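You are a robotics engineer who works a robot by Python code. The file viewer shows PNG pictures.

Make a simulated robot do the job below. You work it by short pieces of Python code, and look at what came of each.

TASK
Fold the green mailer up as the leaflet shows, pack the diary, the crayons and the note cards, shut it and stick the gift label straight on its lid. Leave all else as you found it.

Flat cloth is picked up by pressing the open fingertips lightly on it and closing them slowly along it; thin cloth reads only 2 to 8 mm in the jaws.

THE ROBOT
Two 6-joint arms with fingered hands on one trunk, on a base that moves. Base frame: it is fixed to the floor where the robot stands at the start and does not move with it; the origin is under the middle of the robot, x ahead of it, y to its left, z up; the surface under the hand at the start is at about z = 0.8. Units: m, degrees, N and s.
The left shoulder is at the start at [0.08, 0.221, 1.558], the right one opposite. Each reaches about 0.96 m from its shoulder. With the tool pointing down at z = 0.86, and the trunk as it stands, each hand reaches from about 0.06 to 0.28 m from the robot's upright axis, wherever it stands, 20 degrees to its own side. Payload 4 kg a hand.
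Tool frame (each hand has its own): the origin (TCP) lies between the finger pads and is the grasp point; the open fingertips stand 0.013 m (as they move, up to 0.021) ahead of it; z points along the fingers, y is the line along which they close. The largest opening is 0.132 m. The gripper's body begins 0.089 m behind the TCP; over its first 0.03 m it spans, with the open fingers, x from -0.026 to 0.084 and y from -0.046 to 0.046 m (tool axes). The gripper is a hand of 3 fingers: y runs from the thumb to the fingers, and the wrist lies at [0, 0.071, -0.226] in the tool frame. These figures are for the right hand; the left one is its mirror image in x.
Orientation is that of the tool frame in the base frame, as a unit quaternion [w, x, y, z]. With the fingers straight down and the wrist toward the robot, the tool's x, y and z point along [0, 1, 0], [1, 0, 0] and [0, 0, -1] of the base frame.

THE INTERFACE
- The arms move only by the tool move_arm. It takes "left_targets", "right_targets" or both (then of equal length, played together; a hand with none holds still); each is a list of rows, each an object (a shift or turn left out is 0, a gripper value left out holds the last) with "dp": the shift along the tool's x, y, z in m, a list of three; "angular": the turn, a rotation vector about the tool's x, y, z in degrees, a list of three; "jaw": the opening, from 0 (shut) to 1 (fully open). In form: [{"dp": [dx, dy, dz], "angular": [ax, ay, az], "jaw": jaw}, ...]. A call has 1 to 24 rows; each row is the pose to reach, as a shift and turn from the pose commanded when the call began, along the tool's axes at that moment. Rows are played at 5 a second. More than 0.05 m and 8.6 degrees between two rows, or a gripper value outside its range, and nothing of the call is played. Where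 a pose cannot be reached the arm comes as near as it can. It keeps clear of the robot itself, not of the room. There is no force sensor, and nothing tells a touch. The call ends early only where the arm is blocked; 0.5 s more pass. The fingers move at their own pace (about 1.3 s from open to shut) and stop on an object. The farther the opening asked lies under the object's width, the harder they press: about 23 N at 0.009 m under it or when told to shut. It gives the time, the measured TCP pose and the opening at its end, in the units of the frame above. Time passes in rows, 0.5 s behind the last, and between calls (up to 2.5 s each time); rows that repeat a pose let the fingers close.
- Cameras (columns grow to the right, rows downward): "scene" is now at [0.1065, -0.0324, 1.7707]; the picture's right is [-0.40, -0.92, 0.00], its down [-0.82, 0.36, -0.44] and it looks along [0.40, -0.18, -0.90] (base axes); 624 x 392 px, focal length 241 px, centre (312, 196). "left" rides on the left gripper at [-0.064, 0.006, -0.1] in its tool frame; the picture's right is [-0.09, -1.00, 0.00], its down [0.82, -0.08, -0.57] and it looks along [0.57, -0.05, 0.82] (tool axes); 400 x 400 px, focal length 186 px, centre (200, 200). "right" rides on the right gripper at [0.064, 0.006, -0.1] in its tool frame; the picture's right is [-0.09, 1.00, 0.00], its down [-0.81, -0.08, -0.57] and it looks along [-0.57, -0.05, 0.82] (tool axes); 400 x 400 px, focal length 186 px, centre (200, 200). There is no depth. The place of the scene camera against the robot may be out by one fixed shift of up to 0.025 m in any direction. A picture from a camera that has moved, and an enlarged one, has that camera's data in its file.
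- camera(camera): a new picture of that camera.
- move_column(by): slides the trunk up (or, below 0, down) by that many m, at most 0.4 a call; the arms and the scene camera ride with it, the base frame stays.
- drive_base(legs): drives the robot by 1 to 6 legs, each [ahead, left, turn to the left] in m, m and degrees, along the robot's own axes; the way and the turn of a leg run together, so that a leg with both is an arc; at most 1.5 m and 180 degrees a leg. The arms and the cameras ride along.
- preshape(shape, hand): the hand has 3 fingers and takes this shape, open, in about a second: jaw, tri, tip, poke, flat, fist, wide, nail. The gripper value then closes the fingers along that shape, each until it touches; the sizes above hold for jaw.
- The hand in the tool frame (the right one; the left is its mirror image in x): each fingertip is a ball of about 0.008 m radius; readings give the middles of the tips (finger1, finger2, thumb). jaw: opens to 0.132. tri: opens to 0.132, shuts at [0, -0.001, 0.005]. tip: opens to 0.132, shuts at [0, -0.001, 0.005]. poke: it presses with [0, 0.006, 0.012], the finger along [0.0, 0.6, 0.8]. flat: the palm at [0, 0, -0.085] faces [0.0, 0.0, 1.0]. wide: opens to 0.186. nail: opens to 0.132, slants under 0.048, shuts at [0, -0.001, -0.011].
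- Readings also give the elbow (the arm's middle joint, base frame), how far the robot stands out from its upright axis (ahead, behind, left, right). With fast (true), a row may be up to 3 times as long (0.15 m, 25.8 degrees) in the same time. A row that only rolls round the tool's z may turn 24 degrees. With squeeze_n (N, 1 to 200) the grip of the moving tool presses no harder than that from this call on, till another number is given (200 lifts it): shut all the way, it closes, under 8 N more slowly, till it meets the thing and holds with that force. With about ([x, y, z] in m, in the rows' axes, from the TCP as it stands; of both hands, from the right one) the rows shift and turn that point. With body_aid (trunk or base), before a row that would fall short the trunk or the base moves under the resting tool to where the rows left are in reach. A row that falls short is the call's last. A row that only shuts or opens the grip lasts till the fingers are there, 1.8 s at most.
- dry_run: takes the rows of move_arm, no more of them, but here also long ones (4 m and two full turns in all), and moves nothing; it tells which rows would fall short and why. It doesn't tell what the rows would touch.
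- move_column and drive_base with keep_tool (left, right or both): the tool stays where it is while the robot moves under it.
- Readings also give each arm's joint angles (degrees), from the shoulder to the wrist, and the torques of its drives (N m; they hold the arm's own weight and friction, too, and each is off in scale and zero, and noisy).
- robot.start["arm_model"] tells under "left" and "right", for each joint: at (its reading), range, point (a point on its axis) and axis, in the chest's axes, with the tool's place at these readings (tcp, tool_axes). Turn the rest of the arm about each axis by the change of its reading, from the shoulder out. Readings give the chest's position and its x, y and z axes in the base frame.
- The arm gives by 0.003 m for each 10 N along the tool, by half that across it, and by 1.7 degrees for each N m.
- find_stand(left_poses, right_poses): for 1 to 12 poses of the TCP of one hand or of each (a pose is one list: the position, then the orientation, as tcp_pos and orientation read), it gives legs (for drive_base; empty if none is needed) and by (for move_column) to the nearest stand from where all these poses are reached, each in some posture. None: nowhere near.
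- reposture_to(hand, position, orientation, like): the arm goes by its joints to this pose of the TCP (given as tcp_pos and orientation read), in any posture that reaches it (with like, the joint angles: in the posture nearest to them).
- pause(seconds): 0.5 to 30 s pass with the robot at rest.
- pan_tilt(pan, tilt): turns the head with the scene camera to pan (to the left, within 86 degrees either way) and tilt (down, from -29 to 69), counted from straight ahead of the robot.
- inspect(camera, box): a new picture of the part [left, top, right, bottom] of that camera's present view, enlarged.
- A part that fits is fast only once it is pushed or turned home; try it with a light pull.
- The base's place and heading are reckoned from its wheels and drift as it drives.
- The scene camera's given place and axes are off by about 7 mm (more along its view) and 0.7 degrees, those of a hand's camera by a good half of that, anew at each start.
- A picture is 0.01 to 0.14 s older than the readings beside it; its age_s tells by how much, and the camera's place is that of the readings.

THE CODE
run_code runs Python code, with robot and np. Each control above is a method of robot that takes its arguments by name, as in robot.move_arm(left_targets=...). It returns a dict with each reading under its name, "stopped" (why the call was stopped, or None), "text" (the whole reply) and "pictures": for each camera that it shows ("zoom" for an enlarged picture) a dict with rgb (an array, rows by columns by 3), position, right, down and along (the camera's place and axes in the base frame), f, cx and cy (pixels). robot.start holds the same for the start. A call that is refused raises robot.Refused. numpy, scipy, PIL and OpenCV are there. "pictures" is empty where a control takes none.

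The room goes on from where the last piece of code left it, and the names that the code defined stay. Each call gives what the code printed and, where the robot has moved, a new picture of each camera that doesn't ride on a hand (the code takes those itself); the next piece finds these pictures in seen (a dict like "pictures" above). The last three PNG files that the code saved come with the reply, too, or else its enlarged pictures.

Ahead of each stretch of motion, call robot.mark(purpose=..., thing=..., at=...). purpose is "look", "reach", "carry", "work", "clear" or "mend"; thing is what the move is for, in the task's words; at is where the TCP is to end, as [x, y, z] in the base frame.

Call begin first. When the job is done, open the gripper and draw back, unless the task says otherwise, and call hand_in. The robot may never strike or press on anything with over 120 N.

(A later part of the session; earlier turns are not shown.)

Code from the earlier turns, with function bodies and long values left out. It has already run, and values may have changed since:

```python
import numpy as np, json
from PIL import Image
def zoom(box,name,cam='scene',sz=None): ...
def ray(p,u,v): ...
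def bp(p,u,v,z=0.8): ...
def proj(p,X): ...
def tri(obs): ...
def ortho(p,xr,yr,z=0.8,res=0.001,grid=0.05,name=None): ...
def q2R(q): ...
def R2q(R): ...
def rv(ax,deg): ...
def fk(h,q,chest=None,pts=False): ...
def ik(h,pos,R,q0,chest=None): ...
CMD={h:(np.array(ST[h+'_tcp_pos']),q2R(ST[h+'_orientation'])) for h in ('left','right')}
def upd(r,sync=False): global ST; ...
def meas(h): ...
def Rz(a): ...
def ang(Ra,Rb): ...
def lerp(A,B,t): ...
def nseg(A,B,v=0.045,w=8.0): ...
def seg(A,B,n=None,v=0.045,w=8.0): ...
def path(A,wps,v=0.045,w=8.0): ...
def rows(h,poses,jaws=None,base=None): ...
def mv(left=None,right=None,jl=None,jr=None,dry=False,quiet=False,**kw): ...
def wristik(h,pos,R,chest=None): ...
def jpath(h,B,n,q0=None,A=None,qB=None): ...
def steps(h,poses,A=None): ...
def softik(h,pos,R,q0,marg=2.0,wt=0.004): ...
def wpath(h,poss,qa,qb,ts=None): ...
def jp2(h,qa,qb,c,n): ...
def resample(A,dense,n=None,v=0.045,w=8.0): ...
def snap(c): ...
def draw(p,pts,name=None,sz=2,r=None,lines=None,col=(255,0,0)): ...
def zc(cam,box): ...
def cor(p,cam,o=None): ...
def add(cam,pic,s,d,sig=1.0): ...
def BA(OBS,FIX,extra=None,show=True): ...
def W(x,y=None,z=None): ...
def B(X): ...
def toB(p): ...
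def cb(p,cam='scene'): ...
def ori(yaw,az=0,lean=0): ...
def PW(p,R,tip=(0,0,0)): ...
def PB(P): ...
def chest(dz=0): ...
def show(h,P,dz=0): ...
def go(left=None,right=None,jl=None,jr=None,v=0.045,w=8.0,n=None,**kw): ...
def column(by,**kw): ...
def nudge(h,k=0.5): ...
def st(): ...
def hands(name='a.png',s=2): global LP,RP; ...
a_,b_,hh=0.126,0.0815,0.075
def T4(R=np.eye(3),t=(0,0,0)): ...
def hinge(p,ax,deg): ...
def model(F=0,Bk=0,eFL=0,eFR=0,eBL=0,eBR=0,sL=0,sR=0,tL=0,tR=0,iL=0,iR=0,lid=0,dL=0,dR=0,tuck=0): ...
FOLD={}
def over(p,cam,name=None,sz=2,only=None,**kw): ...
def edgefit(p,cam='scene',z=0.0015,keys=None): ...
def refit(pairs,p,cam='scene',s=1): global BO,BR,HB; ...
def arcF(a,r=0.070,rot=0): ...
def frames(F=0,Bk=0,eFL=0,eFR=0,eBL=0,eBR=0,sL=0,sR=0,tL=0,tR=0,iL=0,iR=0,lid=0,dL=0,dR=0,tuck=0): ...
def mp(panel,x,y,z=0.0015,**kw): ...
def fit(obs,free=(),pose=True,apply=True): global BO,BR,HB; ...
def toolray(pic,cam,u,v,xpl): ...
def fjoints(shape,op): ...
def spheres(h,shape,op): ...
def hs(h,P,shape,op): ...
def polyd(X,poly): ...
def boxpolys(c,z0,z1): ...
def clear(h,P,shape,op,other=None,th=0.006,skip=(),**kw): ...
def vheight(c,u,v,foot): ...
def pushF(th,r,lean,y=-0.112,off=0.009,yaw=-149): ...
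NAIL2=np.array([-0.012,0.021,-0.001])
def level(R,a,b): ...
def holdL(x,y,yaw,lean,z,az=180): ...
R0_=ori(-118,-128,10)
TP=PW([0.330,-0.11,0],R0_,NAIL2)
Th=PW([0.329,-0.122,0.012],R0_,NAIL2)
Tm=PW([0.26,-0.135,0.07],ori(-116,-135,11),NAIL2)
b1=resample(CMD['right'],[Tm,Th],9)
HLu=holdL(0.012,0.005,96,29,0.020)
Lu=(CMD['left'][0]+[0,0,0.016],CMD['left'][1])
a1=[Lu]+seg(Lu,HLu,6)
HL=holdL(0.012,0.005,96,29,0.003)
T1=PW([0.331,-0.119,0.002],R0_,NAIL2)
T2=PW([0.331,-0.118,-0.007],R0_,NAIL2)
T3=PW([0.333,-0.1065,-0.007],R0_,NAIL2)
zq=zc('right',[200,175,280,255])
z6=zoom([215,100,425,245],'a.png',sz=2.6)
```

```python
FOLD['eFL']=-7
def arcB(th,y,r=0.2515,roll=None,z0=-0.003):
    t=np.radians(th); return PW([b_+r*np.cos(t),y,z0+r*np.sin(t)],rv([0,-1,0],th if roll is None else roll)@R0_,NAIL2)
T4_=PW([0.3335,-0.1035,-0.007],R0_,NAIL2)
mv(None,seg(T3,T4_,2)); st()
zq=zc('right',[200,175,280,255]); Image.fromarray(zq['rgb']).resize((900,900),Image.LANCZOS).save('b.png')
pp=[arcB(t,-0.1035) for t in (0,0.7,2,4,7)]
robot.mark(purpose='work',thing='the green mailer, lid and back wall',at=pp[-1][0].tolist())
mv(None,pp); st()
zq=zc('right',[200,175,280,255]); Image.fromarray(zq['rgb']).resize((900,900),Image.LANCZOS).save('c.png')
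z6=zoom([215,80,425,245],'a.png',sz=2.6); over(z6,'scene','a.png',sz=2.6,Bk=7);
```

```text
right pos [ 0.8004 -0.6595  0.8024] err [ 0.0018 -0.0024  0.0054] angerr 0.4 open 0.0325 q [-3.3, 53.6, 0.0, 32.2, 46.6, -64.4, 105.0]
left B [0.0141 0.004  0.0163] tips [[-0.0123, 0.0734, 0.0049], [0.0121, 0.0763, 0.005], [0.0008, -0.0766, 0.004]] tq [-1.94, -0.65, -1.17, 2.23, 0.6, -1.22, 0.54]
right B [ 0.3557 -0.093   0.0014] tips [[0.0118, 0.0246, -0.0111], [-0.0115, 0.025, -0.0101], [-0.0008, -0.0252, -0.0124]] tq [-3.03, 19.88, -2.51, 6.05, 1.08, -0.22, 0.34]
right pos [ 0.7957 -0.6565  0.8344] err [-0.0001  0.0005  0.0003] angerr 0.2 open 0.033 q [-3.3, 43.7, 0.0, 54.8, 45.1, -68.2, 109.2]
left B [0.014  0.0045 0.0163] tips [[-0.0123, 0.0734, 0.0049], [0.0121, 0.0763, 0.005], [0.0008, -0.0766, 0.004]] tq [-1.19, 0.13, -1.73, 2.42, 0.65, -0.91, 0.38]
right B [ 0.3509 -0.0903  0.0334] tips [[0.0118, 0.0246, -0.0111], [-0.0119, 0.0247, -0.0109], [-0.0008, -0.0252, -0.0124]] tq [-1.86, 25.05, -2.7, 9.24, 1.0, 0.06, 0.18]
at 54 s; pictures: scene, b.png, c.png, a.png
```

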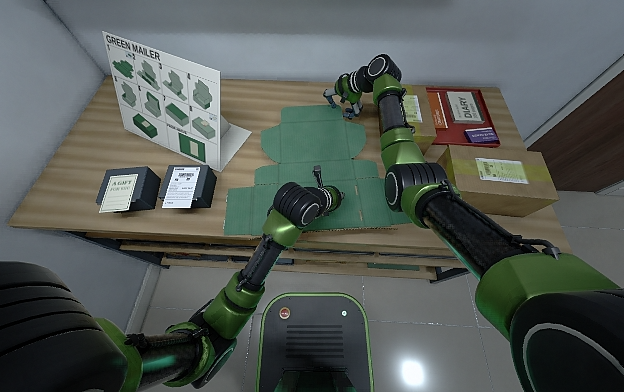

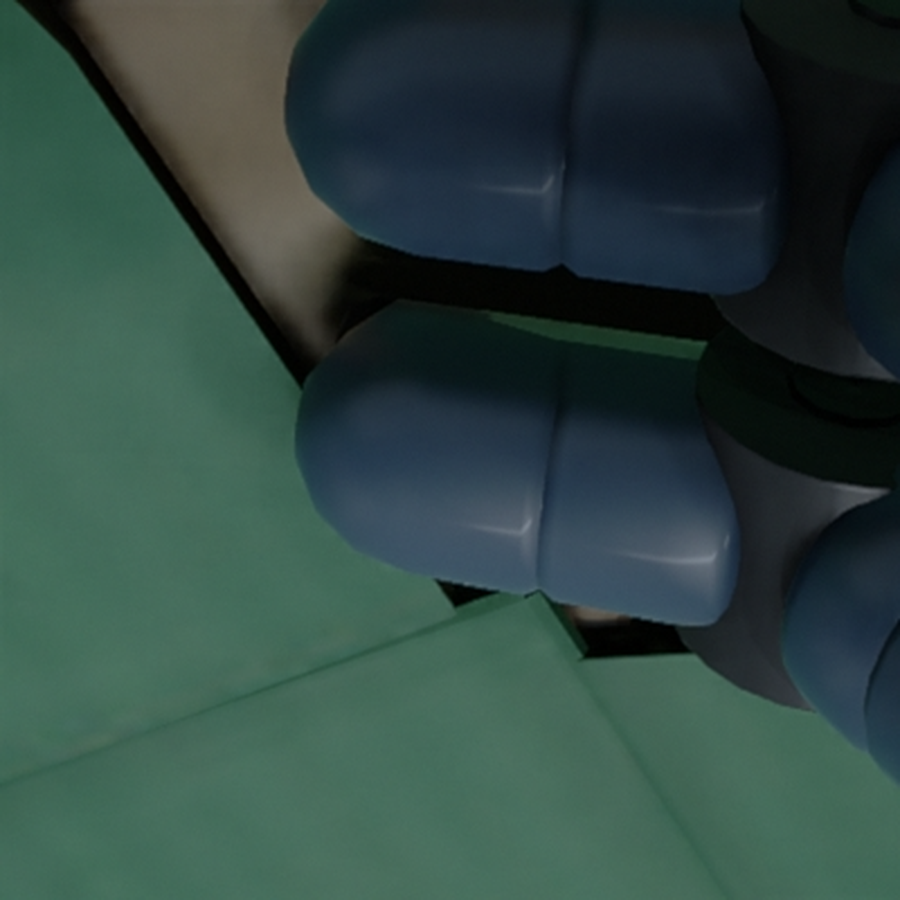

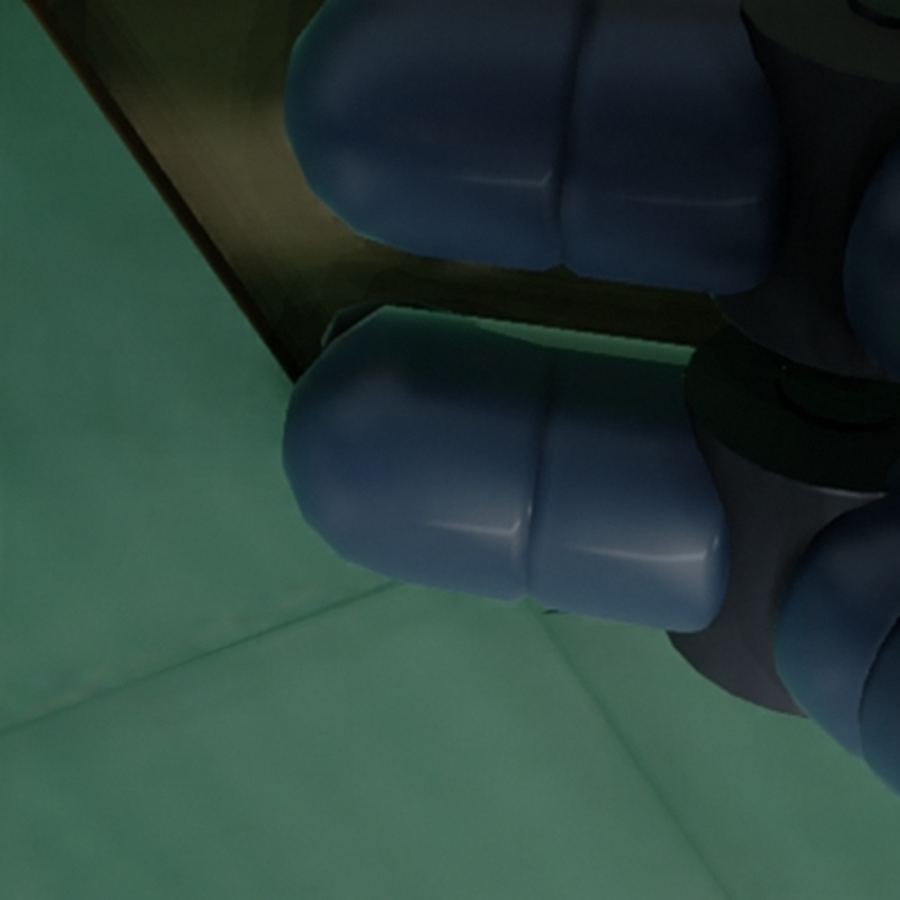

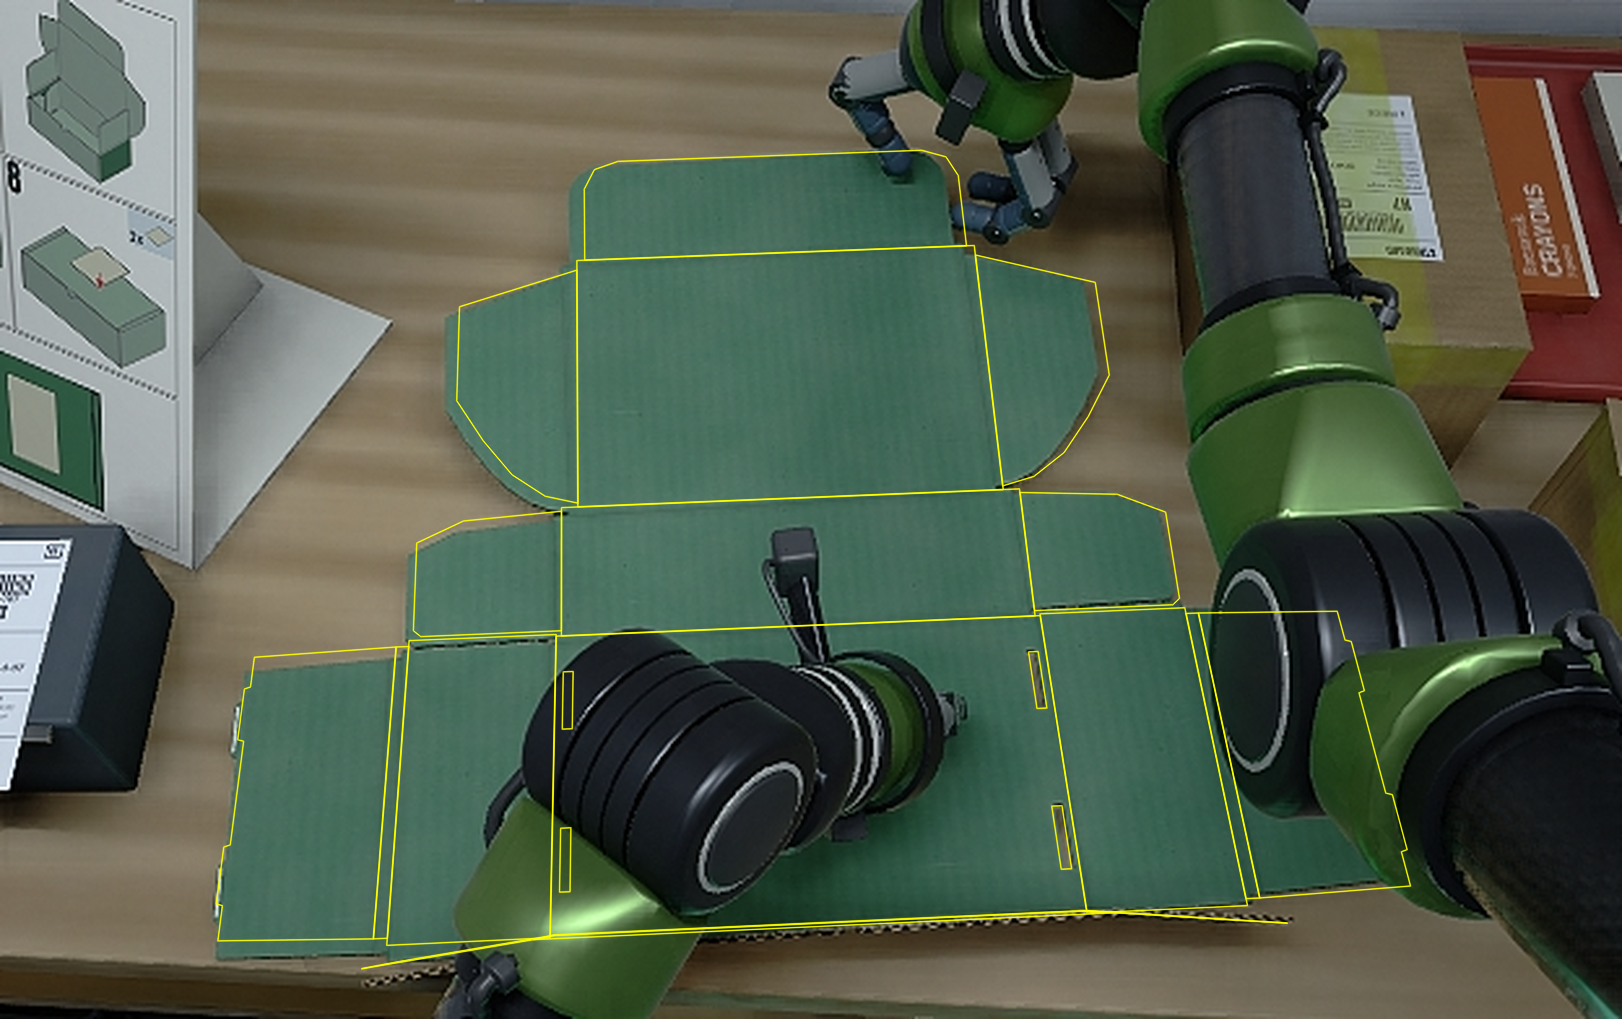

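```python
FOLD['Bk']=7
fit([(z6,'scene',2.6,[('base',-.027,-.1195,1058,805),('base',.06,-.1195,1032,652),('iL',.0765,.281,245,673),('iL',-.0765,.281,216,958),('sL',-.0825,.202,387,962),('dL',.288,.181,445,318),('dR',.288,-.181,1084,281),('lid',.3167,-.1145,961,247),('eBL',.139,.2,408,555)])],['Bk','lid'])
pc,Rc=PB(CMD['right']); n2=pc+Rc@NAIL2; print('nail cmd',n2)
R7=Rc.copy(); y0=n2[1]; r0=np.hypot(n2[0]-b_,n2[2]+0.003); th0=np.degrees(np.arctan2(n2[2]+0.003,n2[0]-b_)); print(y0,r0,th0)
def arcB(th,dy=0,r=None,roll=None):
    t=np.radians(th); r=r or r0; return PW([b_+r*np.cos(t),y0+dy,-0.003+r*np.sin(t)],rv([0,-1,0],(th if roll is None else roll)-th0)@R7,NAIL2)
ths=[9,13,18,24,30,36,40]
pp=[arcB(t,0.002*(t-7)/33) for t in ths]
mv(None,pp); st()
zq=zc('right',[200,175,280,255]); Image.fromarray(zq['rgb']).resize((900,900),Image.LANCZOS).save('c.png')
z6=zoom([195,40,445,245],'a.png',sz=2.6); over(z6,'scene','a.png',sz=2.6,Bk=40,lid=0); hands('b.png')
```

```text
shift [-0.0031  0.0007  1.2649] {'Bk': np.float64(7.6), 'lid': np.float64(-0.8)} res mm [-0.9  0.9 -1.6  0.4  1.4  0.1  0.8  0.8  0.5 -0.6  0.7 -0.8 -1.   0.4 -0.2 -0.2  0.2 -0.2]
BO [ 0.4477 -0.545   0.801 ] -2.0955067977441146
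nail cmd [ 0.3318 -0.1115  0.0277]
-0.11150620938381492 0.2522119438569442 6.980141919839234
right pos [ 0.7308 -0.6522  0.9765] err [-0.0017  0.0005  0.0009] angerr 0.3 open 0.033 q [-3.3, 21.0, 0.0, 104.5, 47.7, -63.9, 104.6]
left B [0.0173 0.0034 0.0165] tips [[-0.0123, 0.0734, 0.0049], [0.0128, 0.0744, 0.0049], [0.0008, -0.0766, 0.004]] tq [-2.62, -0.58, -0.99, 1.84, 0.68, -1.01, 0.48]
right B [ 0.2869 -0.0968  0.1755] tips [[0.0118, 0.0246, -0.0111], [-0.0119, 0.0247, -0.0109], [-0.0008, -0.0252, -0.0124]] tq [1.17, 17.07, -2.26, 8.61, 0.25, 0.78, -0.17]
at 56 s; pictures: scene, c.png, a.png, b.png
```

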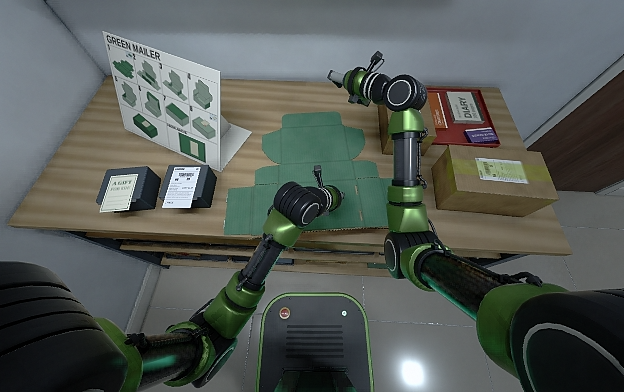

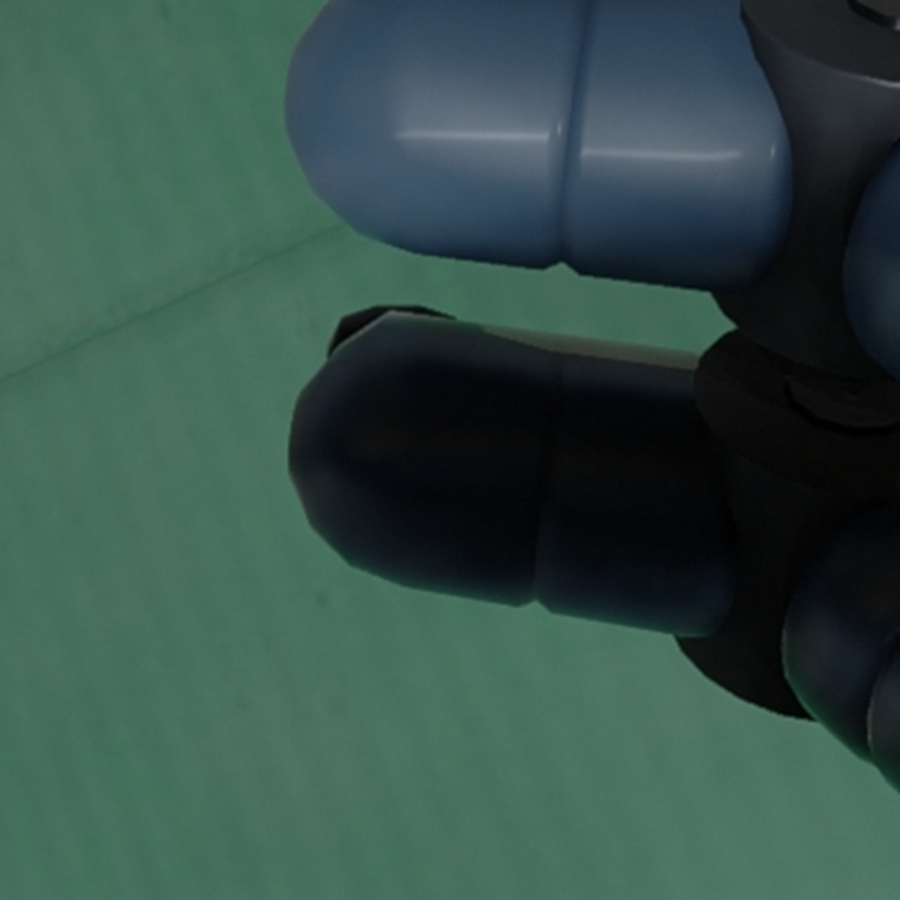

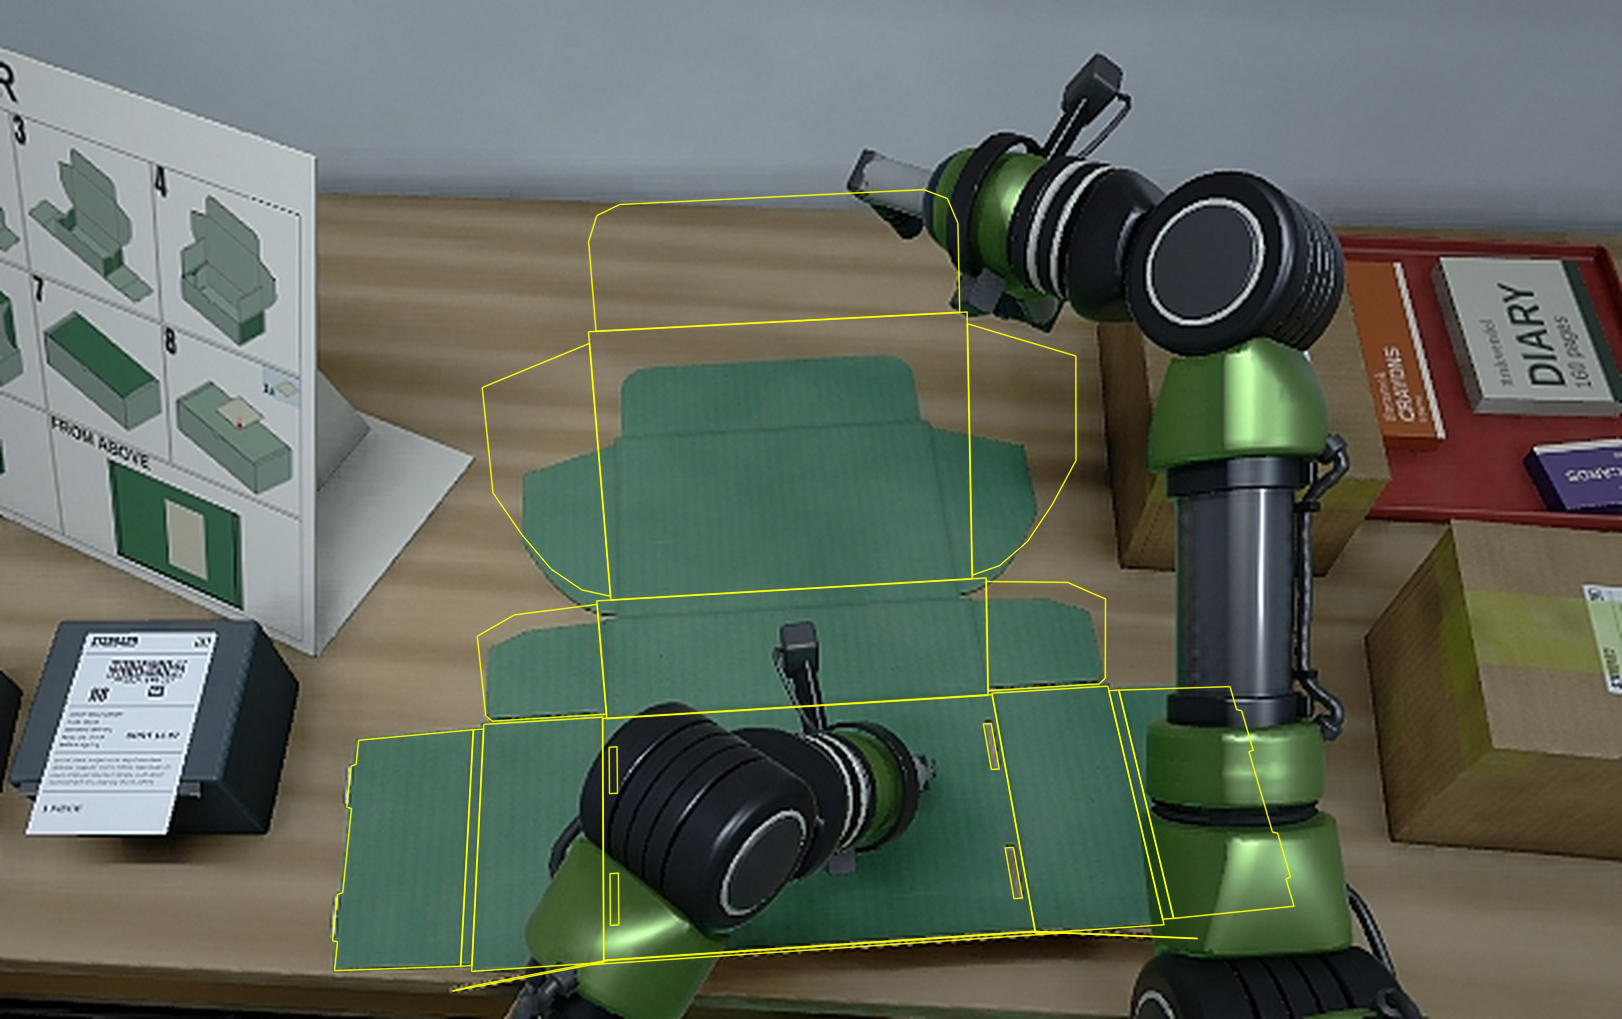

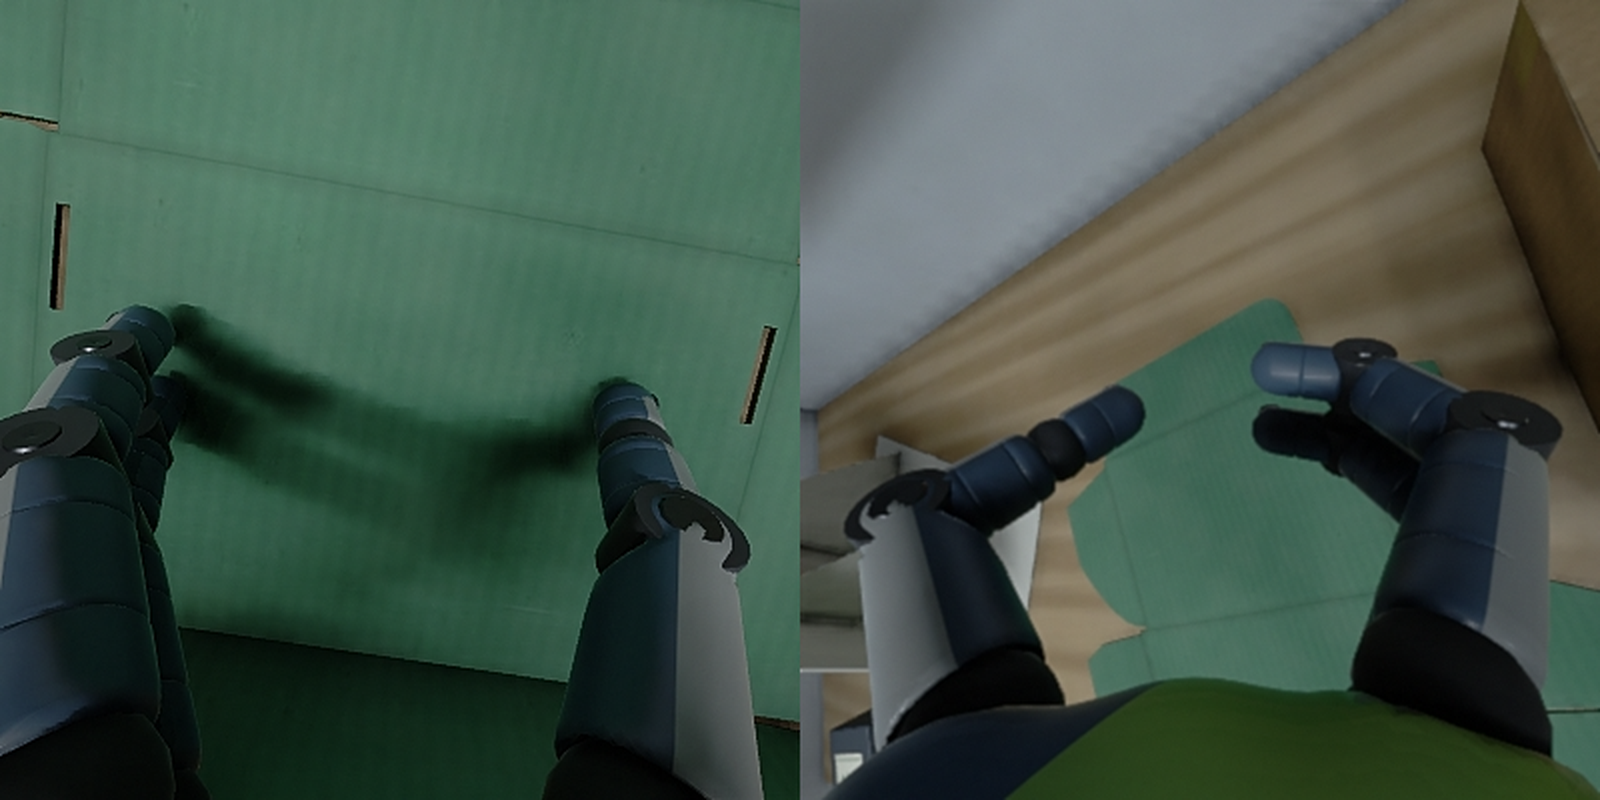

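```python
FOLD.update(Bk=0,lid=0)
fit([(z6,'scene',2.6,[('base',-.027,-.1195,1010,847),('base',.06,-.1195,988,724),('iL',.0765,.281,358,741),('iL',-.0765,.281,334,970),('dL',.288,.181,523,474),('dR',.288,-.181,1023,445),('lid',.3167,-.1145,928,421),('lid',.3167,.1145,616,437)]),
     (LP,'left',2,[('base',.06,.1195,63,205),('base',.027,.1195,57,309),('base',.06,-.1195,770,328),('base',.027,-.1195,747,422)])],[])
NAILT=np.array([0,-0.021,-0.0022])
for yaw in (-160,-164,-168):
    RE=ori(yaw,yaw+180,9)
    for th,ro in ((0,0),(30,25),(60,45),(90,60),(110,70)):
        t=np.radians(th); P_=PW([b_+0.223*np.cos(t),-0.133,0.223*np.sin(t)],rv([0,-1,0],ro)@RE,NAILT); show('right',P_); print('   ',clear('right',P_,'nail',0.033,('left',meas('left'),'jaw',0.132),Bk=th,th=0.004))
```

```text
shift [ 0.0004 -0.      0.0195] {} res mm [-0.9 -0.1 -0.9 -0.5  0.3 -0.8  0.3 -0.   1.3  1.7 -0.5  2.7 -0.9  2.4  0.5  3.2  3.2 -0.3  3.  -1.5 -1.9 -2.  -2.3 -2.6]
BO [ 0.448 -0.545  0.801] -2.075961859215179
right [ 0.2847 -0.1402  0.0011] [[-7, 42, 57, 10, -70, 162]]
    ['dR-thtip -1', 'table-thtip -0']
right [ 0.2562 -0.1402  0.1041] [[-7, 25, 99, 8, -69, 162]]
    ['dR-thtip -1']
right [ 0.1782 -0.1402  0.1799] [[-9, 9, 127, 7, -61, 161]]
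    ['dR-thtip -1']
right [ 0.0706 -0.1402  0.2064] [[-11, -15, 146, 4, -42, 160]]
    ['tuck-thprox 2', 'tuck-thmid 2', 'tuck-thdist 4', 'dR-thtip -1']
right [-0.0026 -0.1402  0.1913] []
    ['tuck-thprox -6', 'tuck-thmid -3', 'dR-thtip -0']
right [ 0.2842 -0.1388  0.0011] [[-7, 42, 58, 7, -69, 166]]
    ['dR-thtip -0', 'table-thtip -0']
right [ 0.2558 -0.1388  0.1039] [[-8, 25, 99, 6, -68, 166]]
    ['dR-thtip -1']
right [ 0.1779 -0.1388  0.1796] [[-9, 9, 127, 4, -60, 166]]
    ['dR-thtip -1']
right [ 0.0704 -0.1388  0.206 ] [[-12, -15, 146, 0, -41, 166]]
    ['tuck-thprox 3', 'tuck-thmid 4', 'dR-thtip -0']
right [-0.0027 -0.1388  0.1909] []
    ['tuck-thprox -4', 'tuck-thmid -1', 'dR-thtip -0']
right [ 0.2839 -0.1374  0.0011] [[-7, 42, 58, 5, -69, 171]]
    ['dR-thtip -0', 'table-thtip -0']
right [ 0.2555 -0.1374  0.1038] [[-8, 25, 99, 3, -68, 171]]
    ['dR-thtip -0']
right [ 0.1776 -0.1374  0.1793] [[-10, 8, 127, 1, -60, 171]]
    ['dR-thtip -0']
right [ 0.0702 -0.1374  0.2057] []
    ['dR-thtip -0']
right [-0.0029 -0.1374  0.1906] []
    ['tuck-thprox -1', 'tuck-thmid 2', 'dR-thtip -0']
at 56 s; pictures: none, as the robot has not moved
```

```python
RE=ori(-163,17,9)
Eh=PW([0.3155,-0.135,0.008],RE,NAILT); Em=PW([0.315,-0.135,0.05],ori(-157,17,2),NAILT)
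b1=resample(CMD['right'],[Em,Eh]); print(len(b1))
robot.mark(purpose='mend',thing='the green mailer, lid and back wall',at=Eh[0].tolist())
mv(None,b1,dry=True); mv(None,b1); st(); hands()
over(RP,'right','b.png',sz=2.6)
z7=zoom([310,85,390,135],'c.png',sz=2); over(z7,'scene','c.png',sz=2);
```

```text
9
every row is in reach
right fingertips at the last pose, as now bent (base frame): [[0.719, -0.713, 0.825], [0.714, -0.69, 0.825], [0.764, -0.689, 0.819]]
right pos [ 0.7381 -0.6977  0.81  ] err [ 0.     -0.0009 -0.0001] angerr 0.4 open 0.033 q [-6.8, 43.0, 0.0, 57.4, 7.5, -70.0, 165.3]
left B [0.017  0.0031 0.0168] tips [[-0.0123, 0.0734, 0.0049], [0.0116, 0.0738, 0.0057], [0.0, -0.0753, 0.0042]] tq [-0.56, -1.45, -1.53, 1.17, 0.75, -1.0, 0.53]
right B [ 0.2954 -0.1421  0.009 ] tips [[0.0118, 0.0246, -0.0111], [-0.0129, 0.0242, -0.0101], [-0.0008, -0.0252, -0.0124]] tq [0.44, 23.38, -2.68, 9.47, -0.25, 0.41, 0.03]
at 58 s; pictures: scene, a.png, b.png, c.png
```

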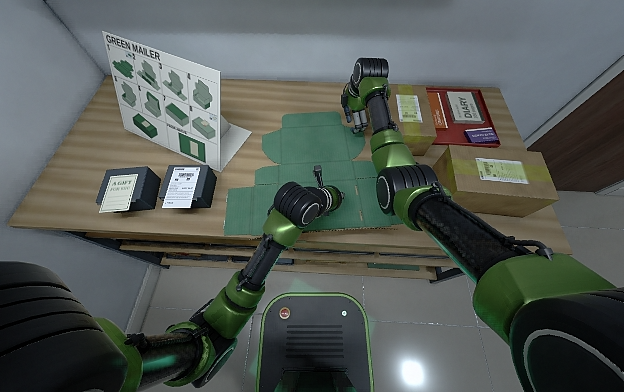

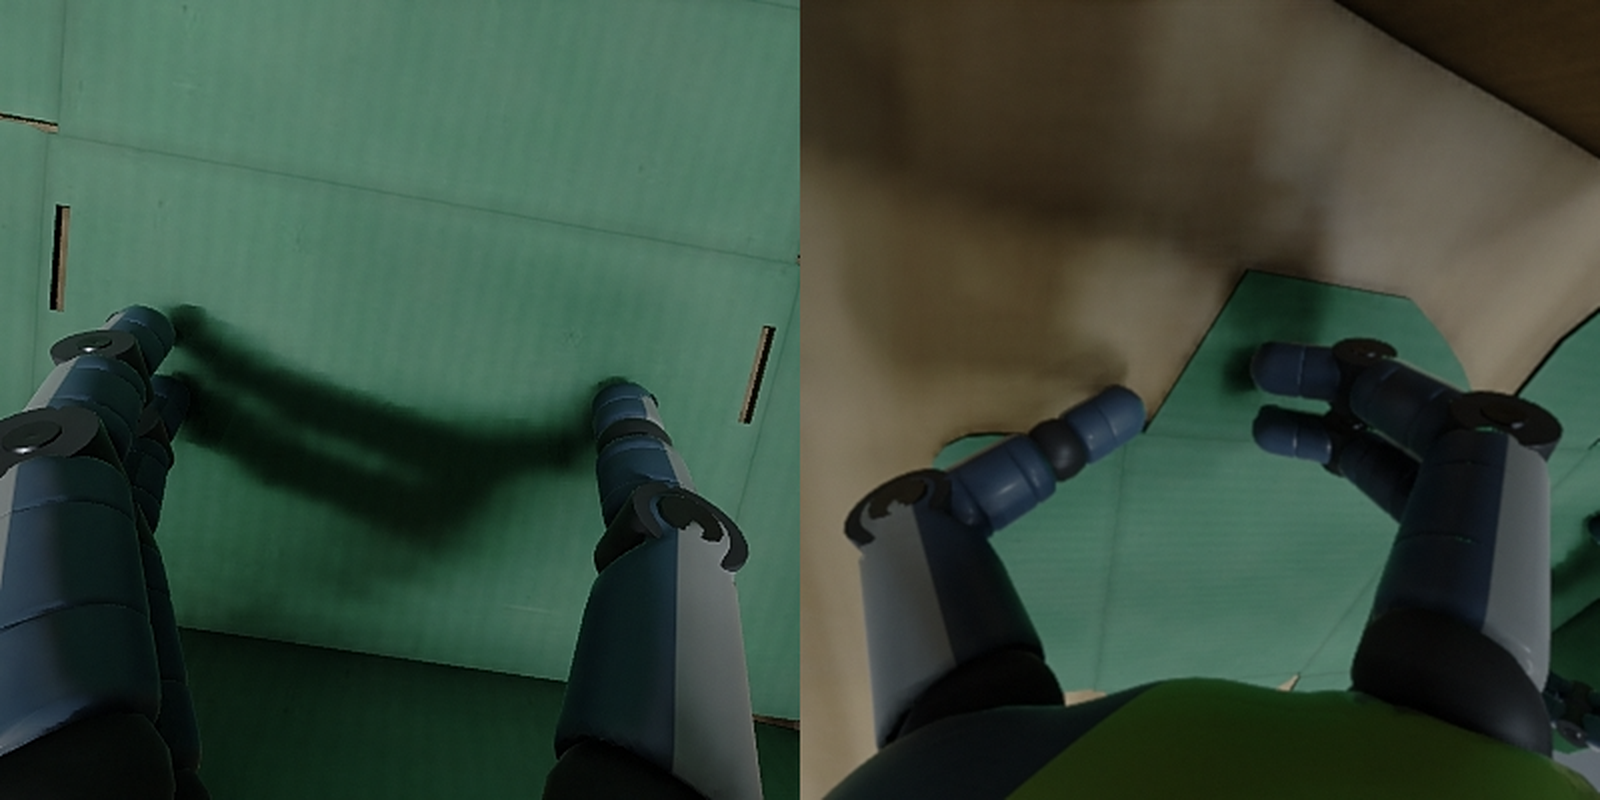

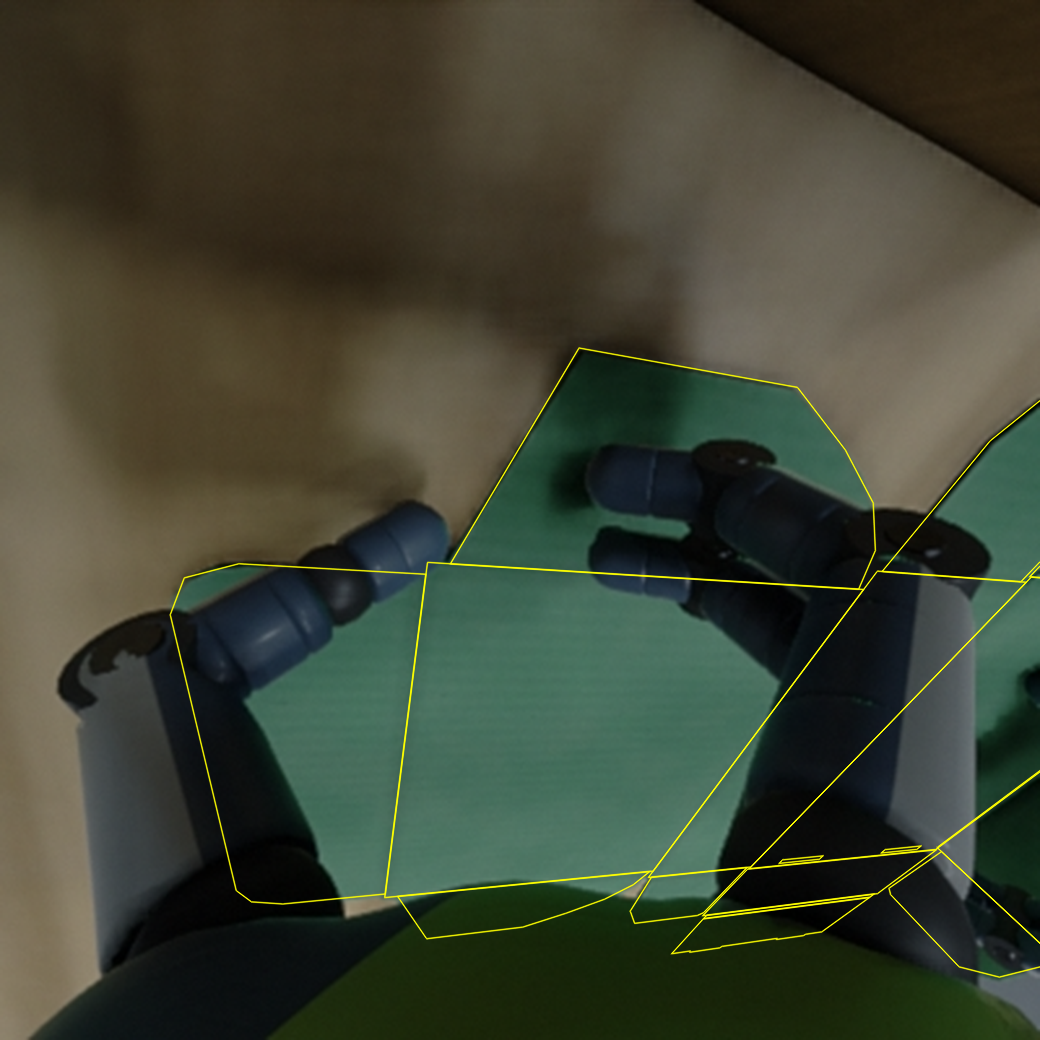

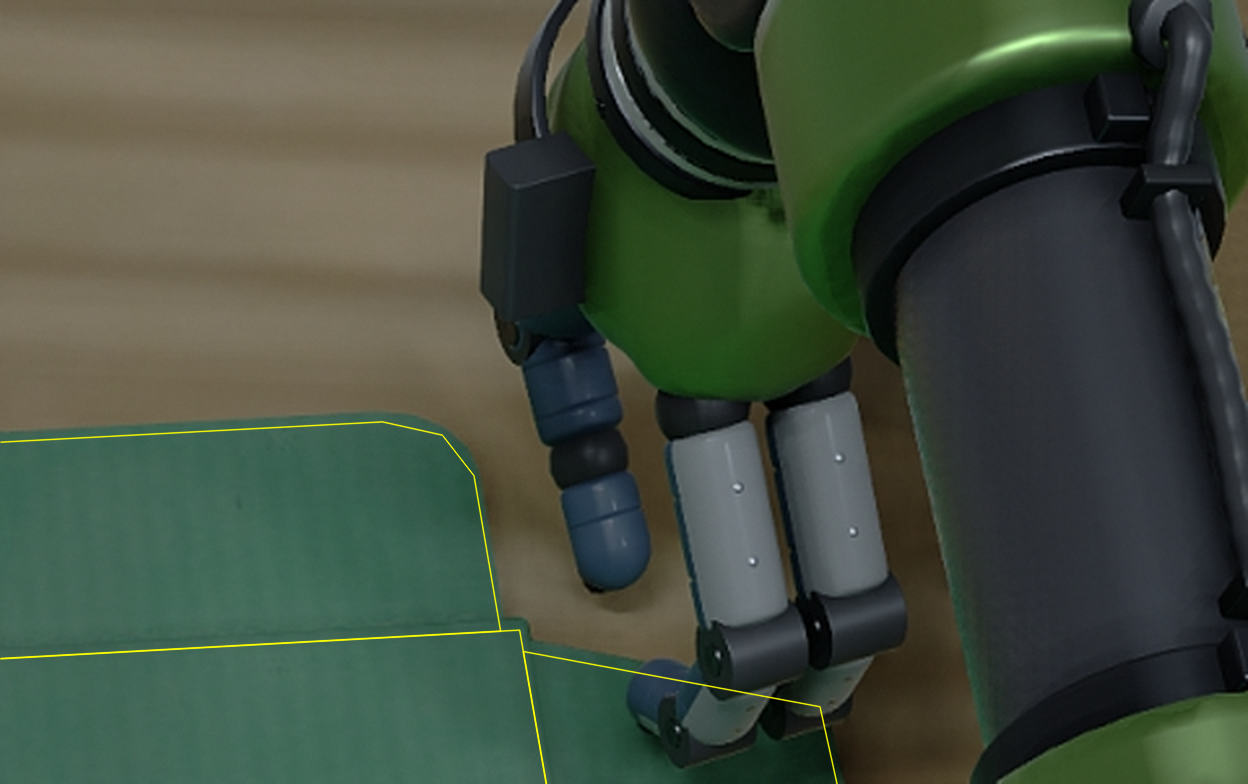

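```python
E1=PW([0.312,-0.134,-0.0058],RE,NAILT)
robot.mark(purpose='work',thing='the green mailer, lid and back wall',at=E1[0].tolist())
mv(None,seg(CMD['right'],E1,3)); st()
zq=zc('right',[130,165,210,245]); Image.fromarray(zq['rgb']).resize((900,900),Image.LANCZOS).save('b.png')
z7=zoom([310,85,390,135],'c.png',sz=2)
```

```text
right pos [ 0.7363 -0.6949  0.7998] err [0.0017 0.0008 0.0035] angerr 0.9 open 0.0337 q [-7.1, 42.0, 0.0, 57.6, 7.5, -68.6, 165.3]
left B [0.0171 0.003  0.0166] tips [[-0.0123, 0.0734, 0.0049], [0.0116, 0.0738, 0.0057], [0.0, -0.0753, 0.0042]] tq [-0.34, -0.01, -2.44, 1.66, 0.62, -1.34, 0.54]
right B [ 0.2935 -0.1393 -0.0012] tips [[0.0118, 0.0246, -0.0111], [-0.0129, 0.0242, -0.0101], [-0.0001, -0.0238, -0.0126]] tq [0.97, 16.85, -3.17, 5.02, -0.02, -0.41, -0.04]
at 59 s; pictures: scene, b.png, c.png
```

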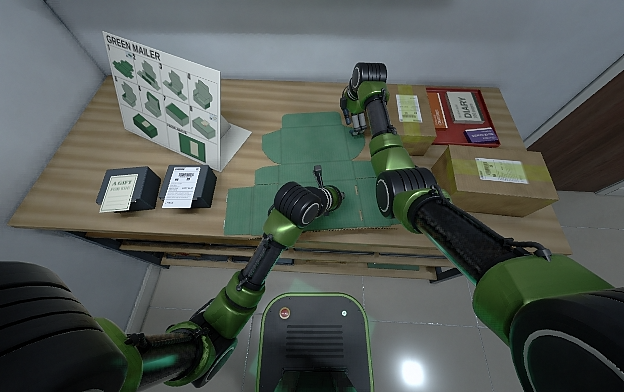

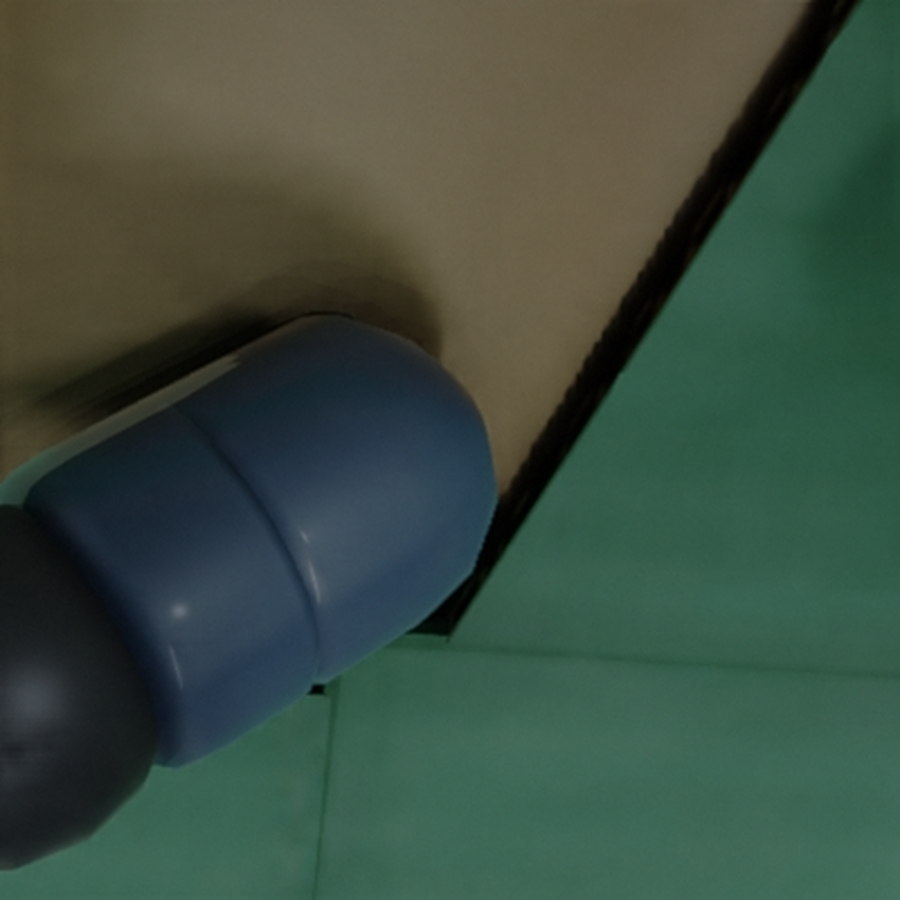

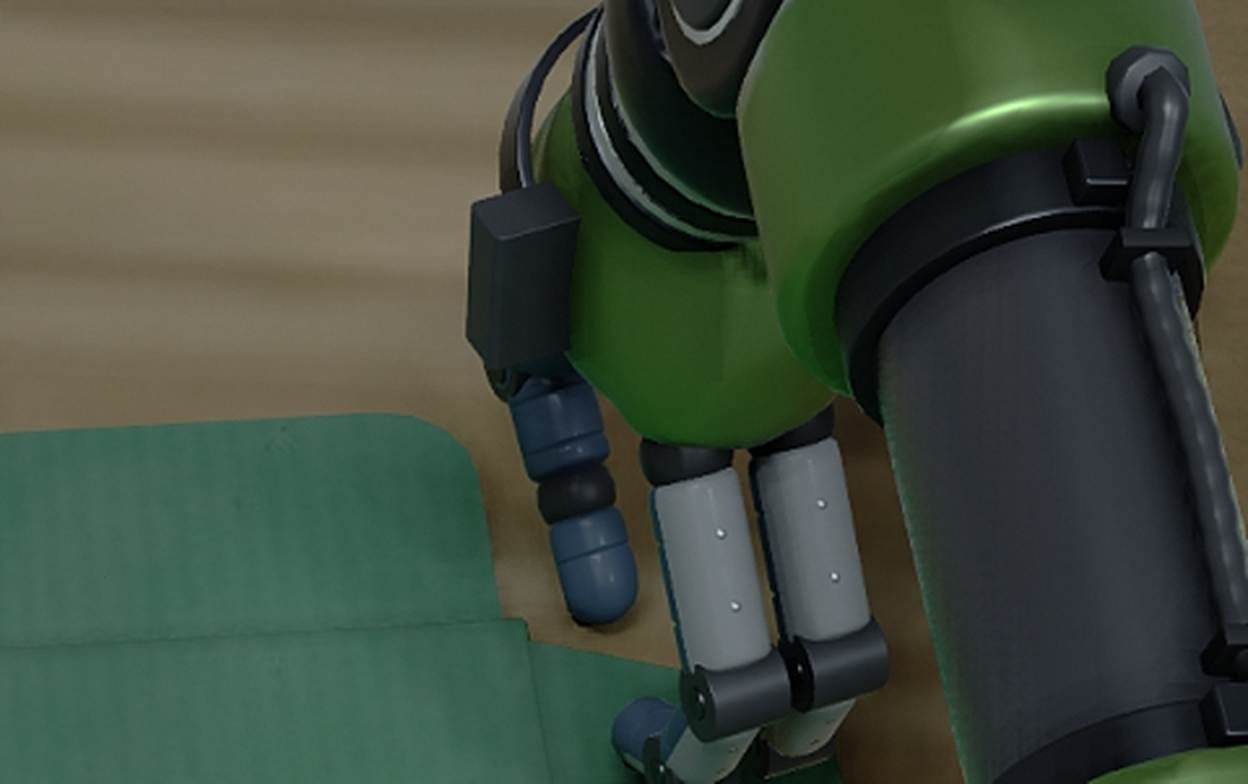

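```python
E2=PW([0.2965,-0.133,-0.005],RE,NAILT)
mv(None,seg(CMD['right'],E2,5)); st()
zq=zc('right',[130,165,210,245]); Image.fromarray(zq['rgb']).resize((900,900),Image.LANCZOS).save('b.png')
z7=zoom([310,85,390,135],'c.png',sz=2)
```

```text
right pos [ 0.7227 -0.6951  0.8031] err [ 0.0035 -0.001   0.006 ] angerr 1.5 open 0.0348 q [-7.2, 39.1, 0.0, 63.2, 7.2, -70.7, 166.0]
left B [0.0164 0.0043 0.0167] tips [[-0.0123, 0.0734, 0.0049], [0.0116, 0.0738, 0.0057], [-0.0003, -0.075, 0.0053]] tq [-0.83, -1.91, -1.29, 2.04, 0.57, -1.15, 0.5]
right B [ 0.2799 -0.14    0.0021] tips [[0.0118, 0.0246, -0.0111], [-0.0129, 0.0242, -0.0101], [0.0004, -0.0276, -0.0106]] tq [-0.92, 12.37, -2.51, 3.82, 0.31, -1.91, 0.3]
at 60 s; pictures: scene, b.png, c.png
```

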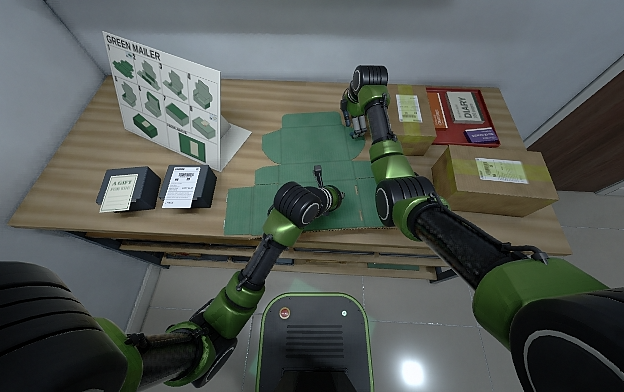

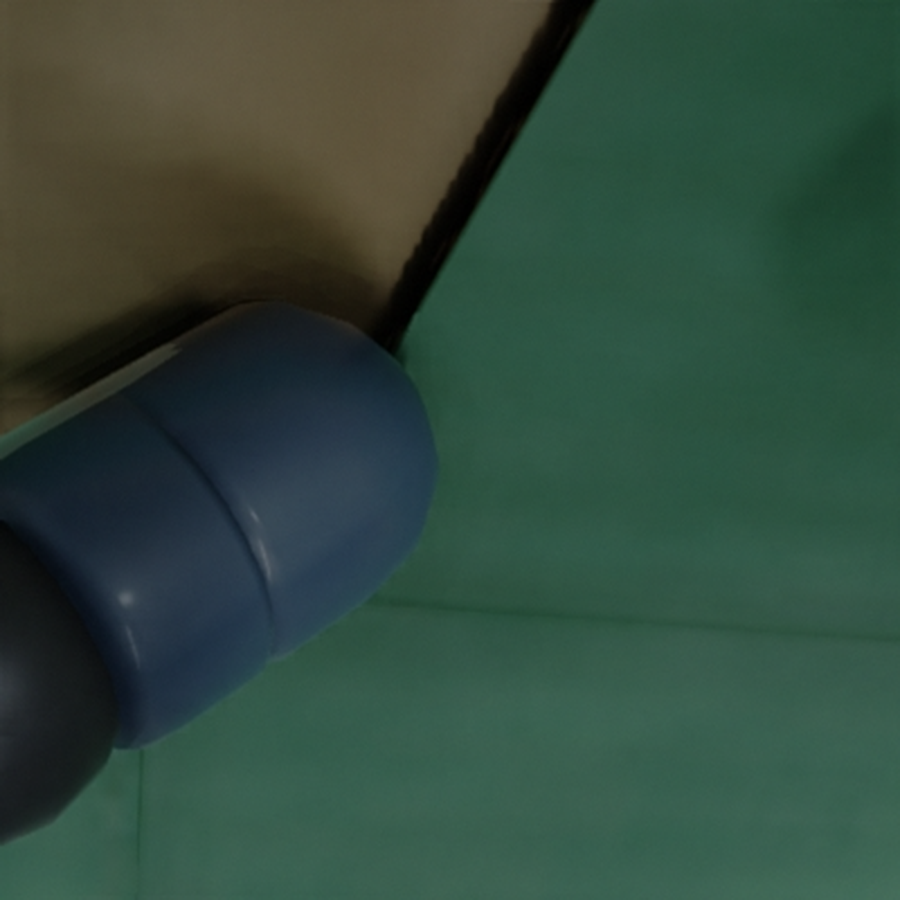

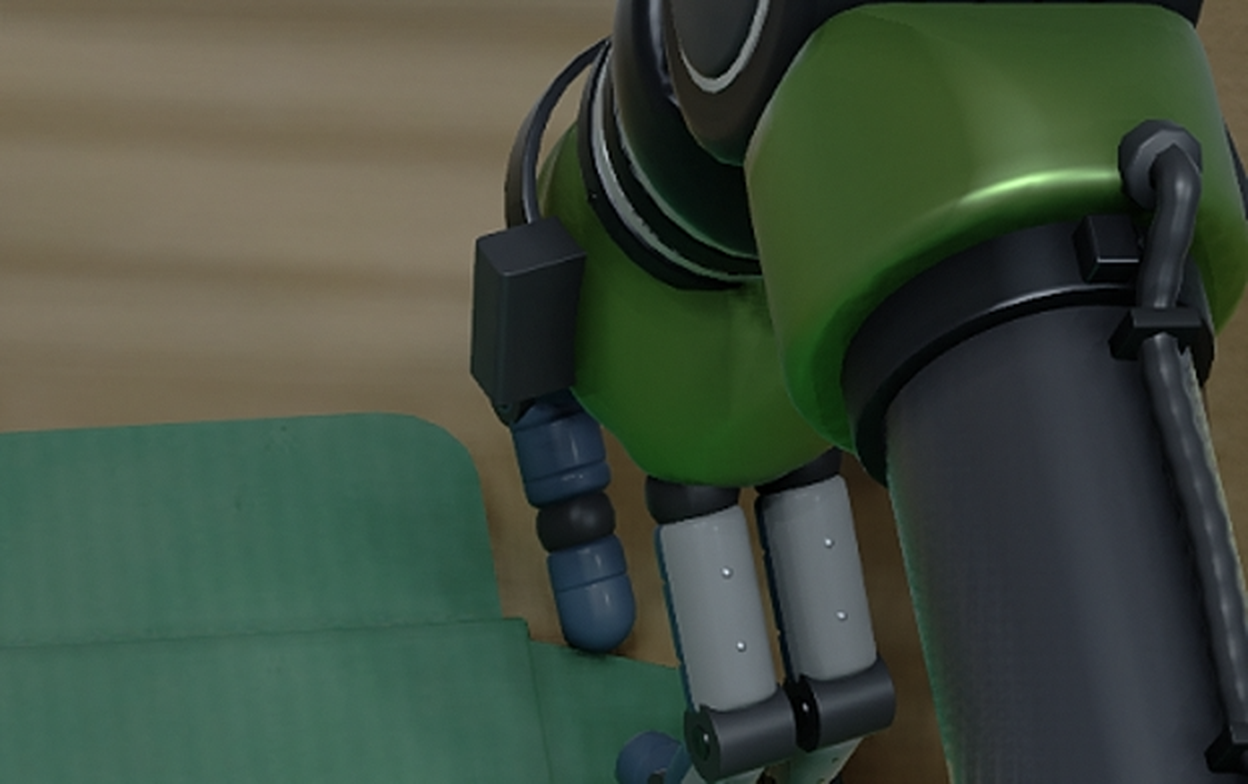

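```python
E3=PW([0.2945,-0.133,-0.002],RE,NAILT)
mv(None,seg(CMD['right'],E3,3)); st()
zq=zc('right',[130,165,210,245]); Image.fromarray(zq['rgb']).resize((900,900),Image.LANCZOS).save('b.png')
z7=zoom([310,85,390,135],'c.png',sz=2)
```

```text
right pos [ 0.7219 -0.6935  0.8033] err [0.0047 0.0005 0.0032] angerr 1.3 open 0.0346 q [-7.3, 38.6, 0.0, 64.2, 7.0, -71.4, 166.3]
left B [0.0159 0.0042 0.017 ] tips [[-0.0123, 0.0734, 0.0049], [0.0114, 0.0719, 0.0057], [0.0007, -0.0743, 0.0043]] tq [0.25, -1.01, -1.01, 1.25, 0.07, -0.79, 0.43]
right B [ 0.2791 -0.1385  0.0023] tips [[0.0118, 0.0246, -0.0111], [-0.0129, 0.0242, -0.0101], [-0.0003, -0.0288, -0.0099]] tq [-1.91, 15.75, -2.54, 5.19, 0.71, -2.45, 0.33]
at 61 s; pictures: scene, b.png, c.png
```

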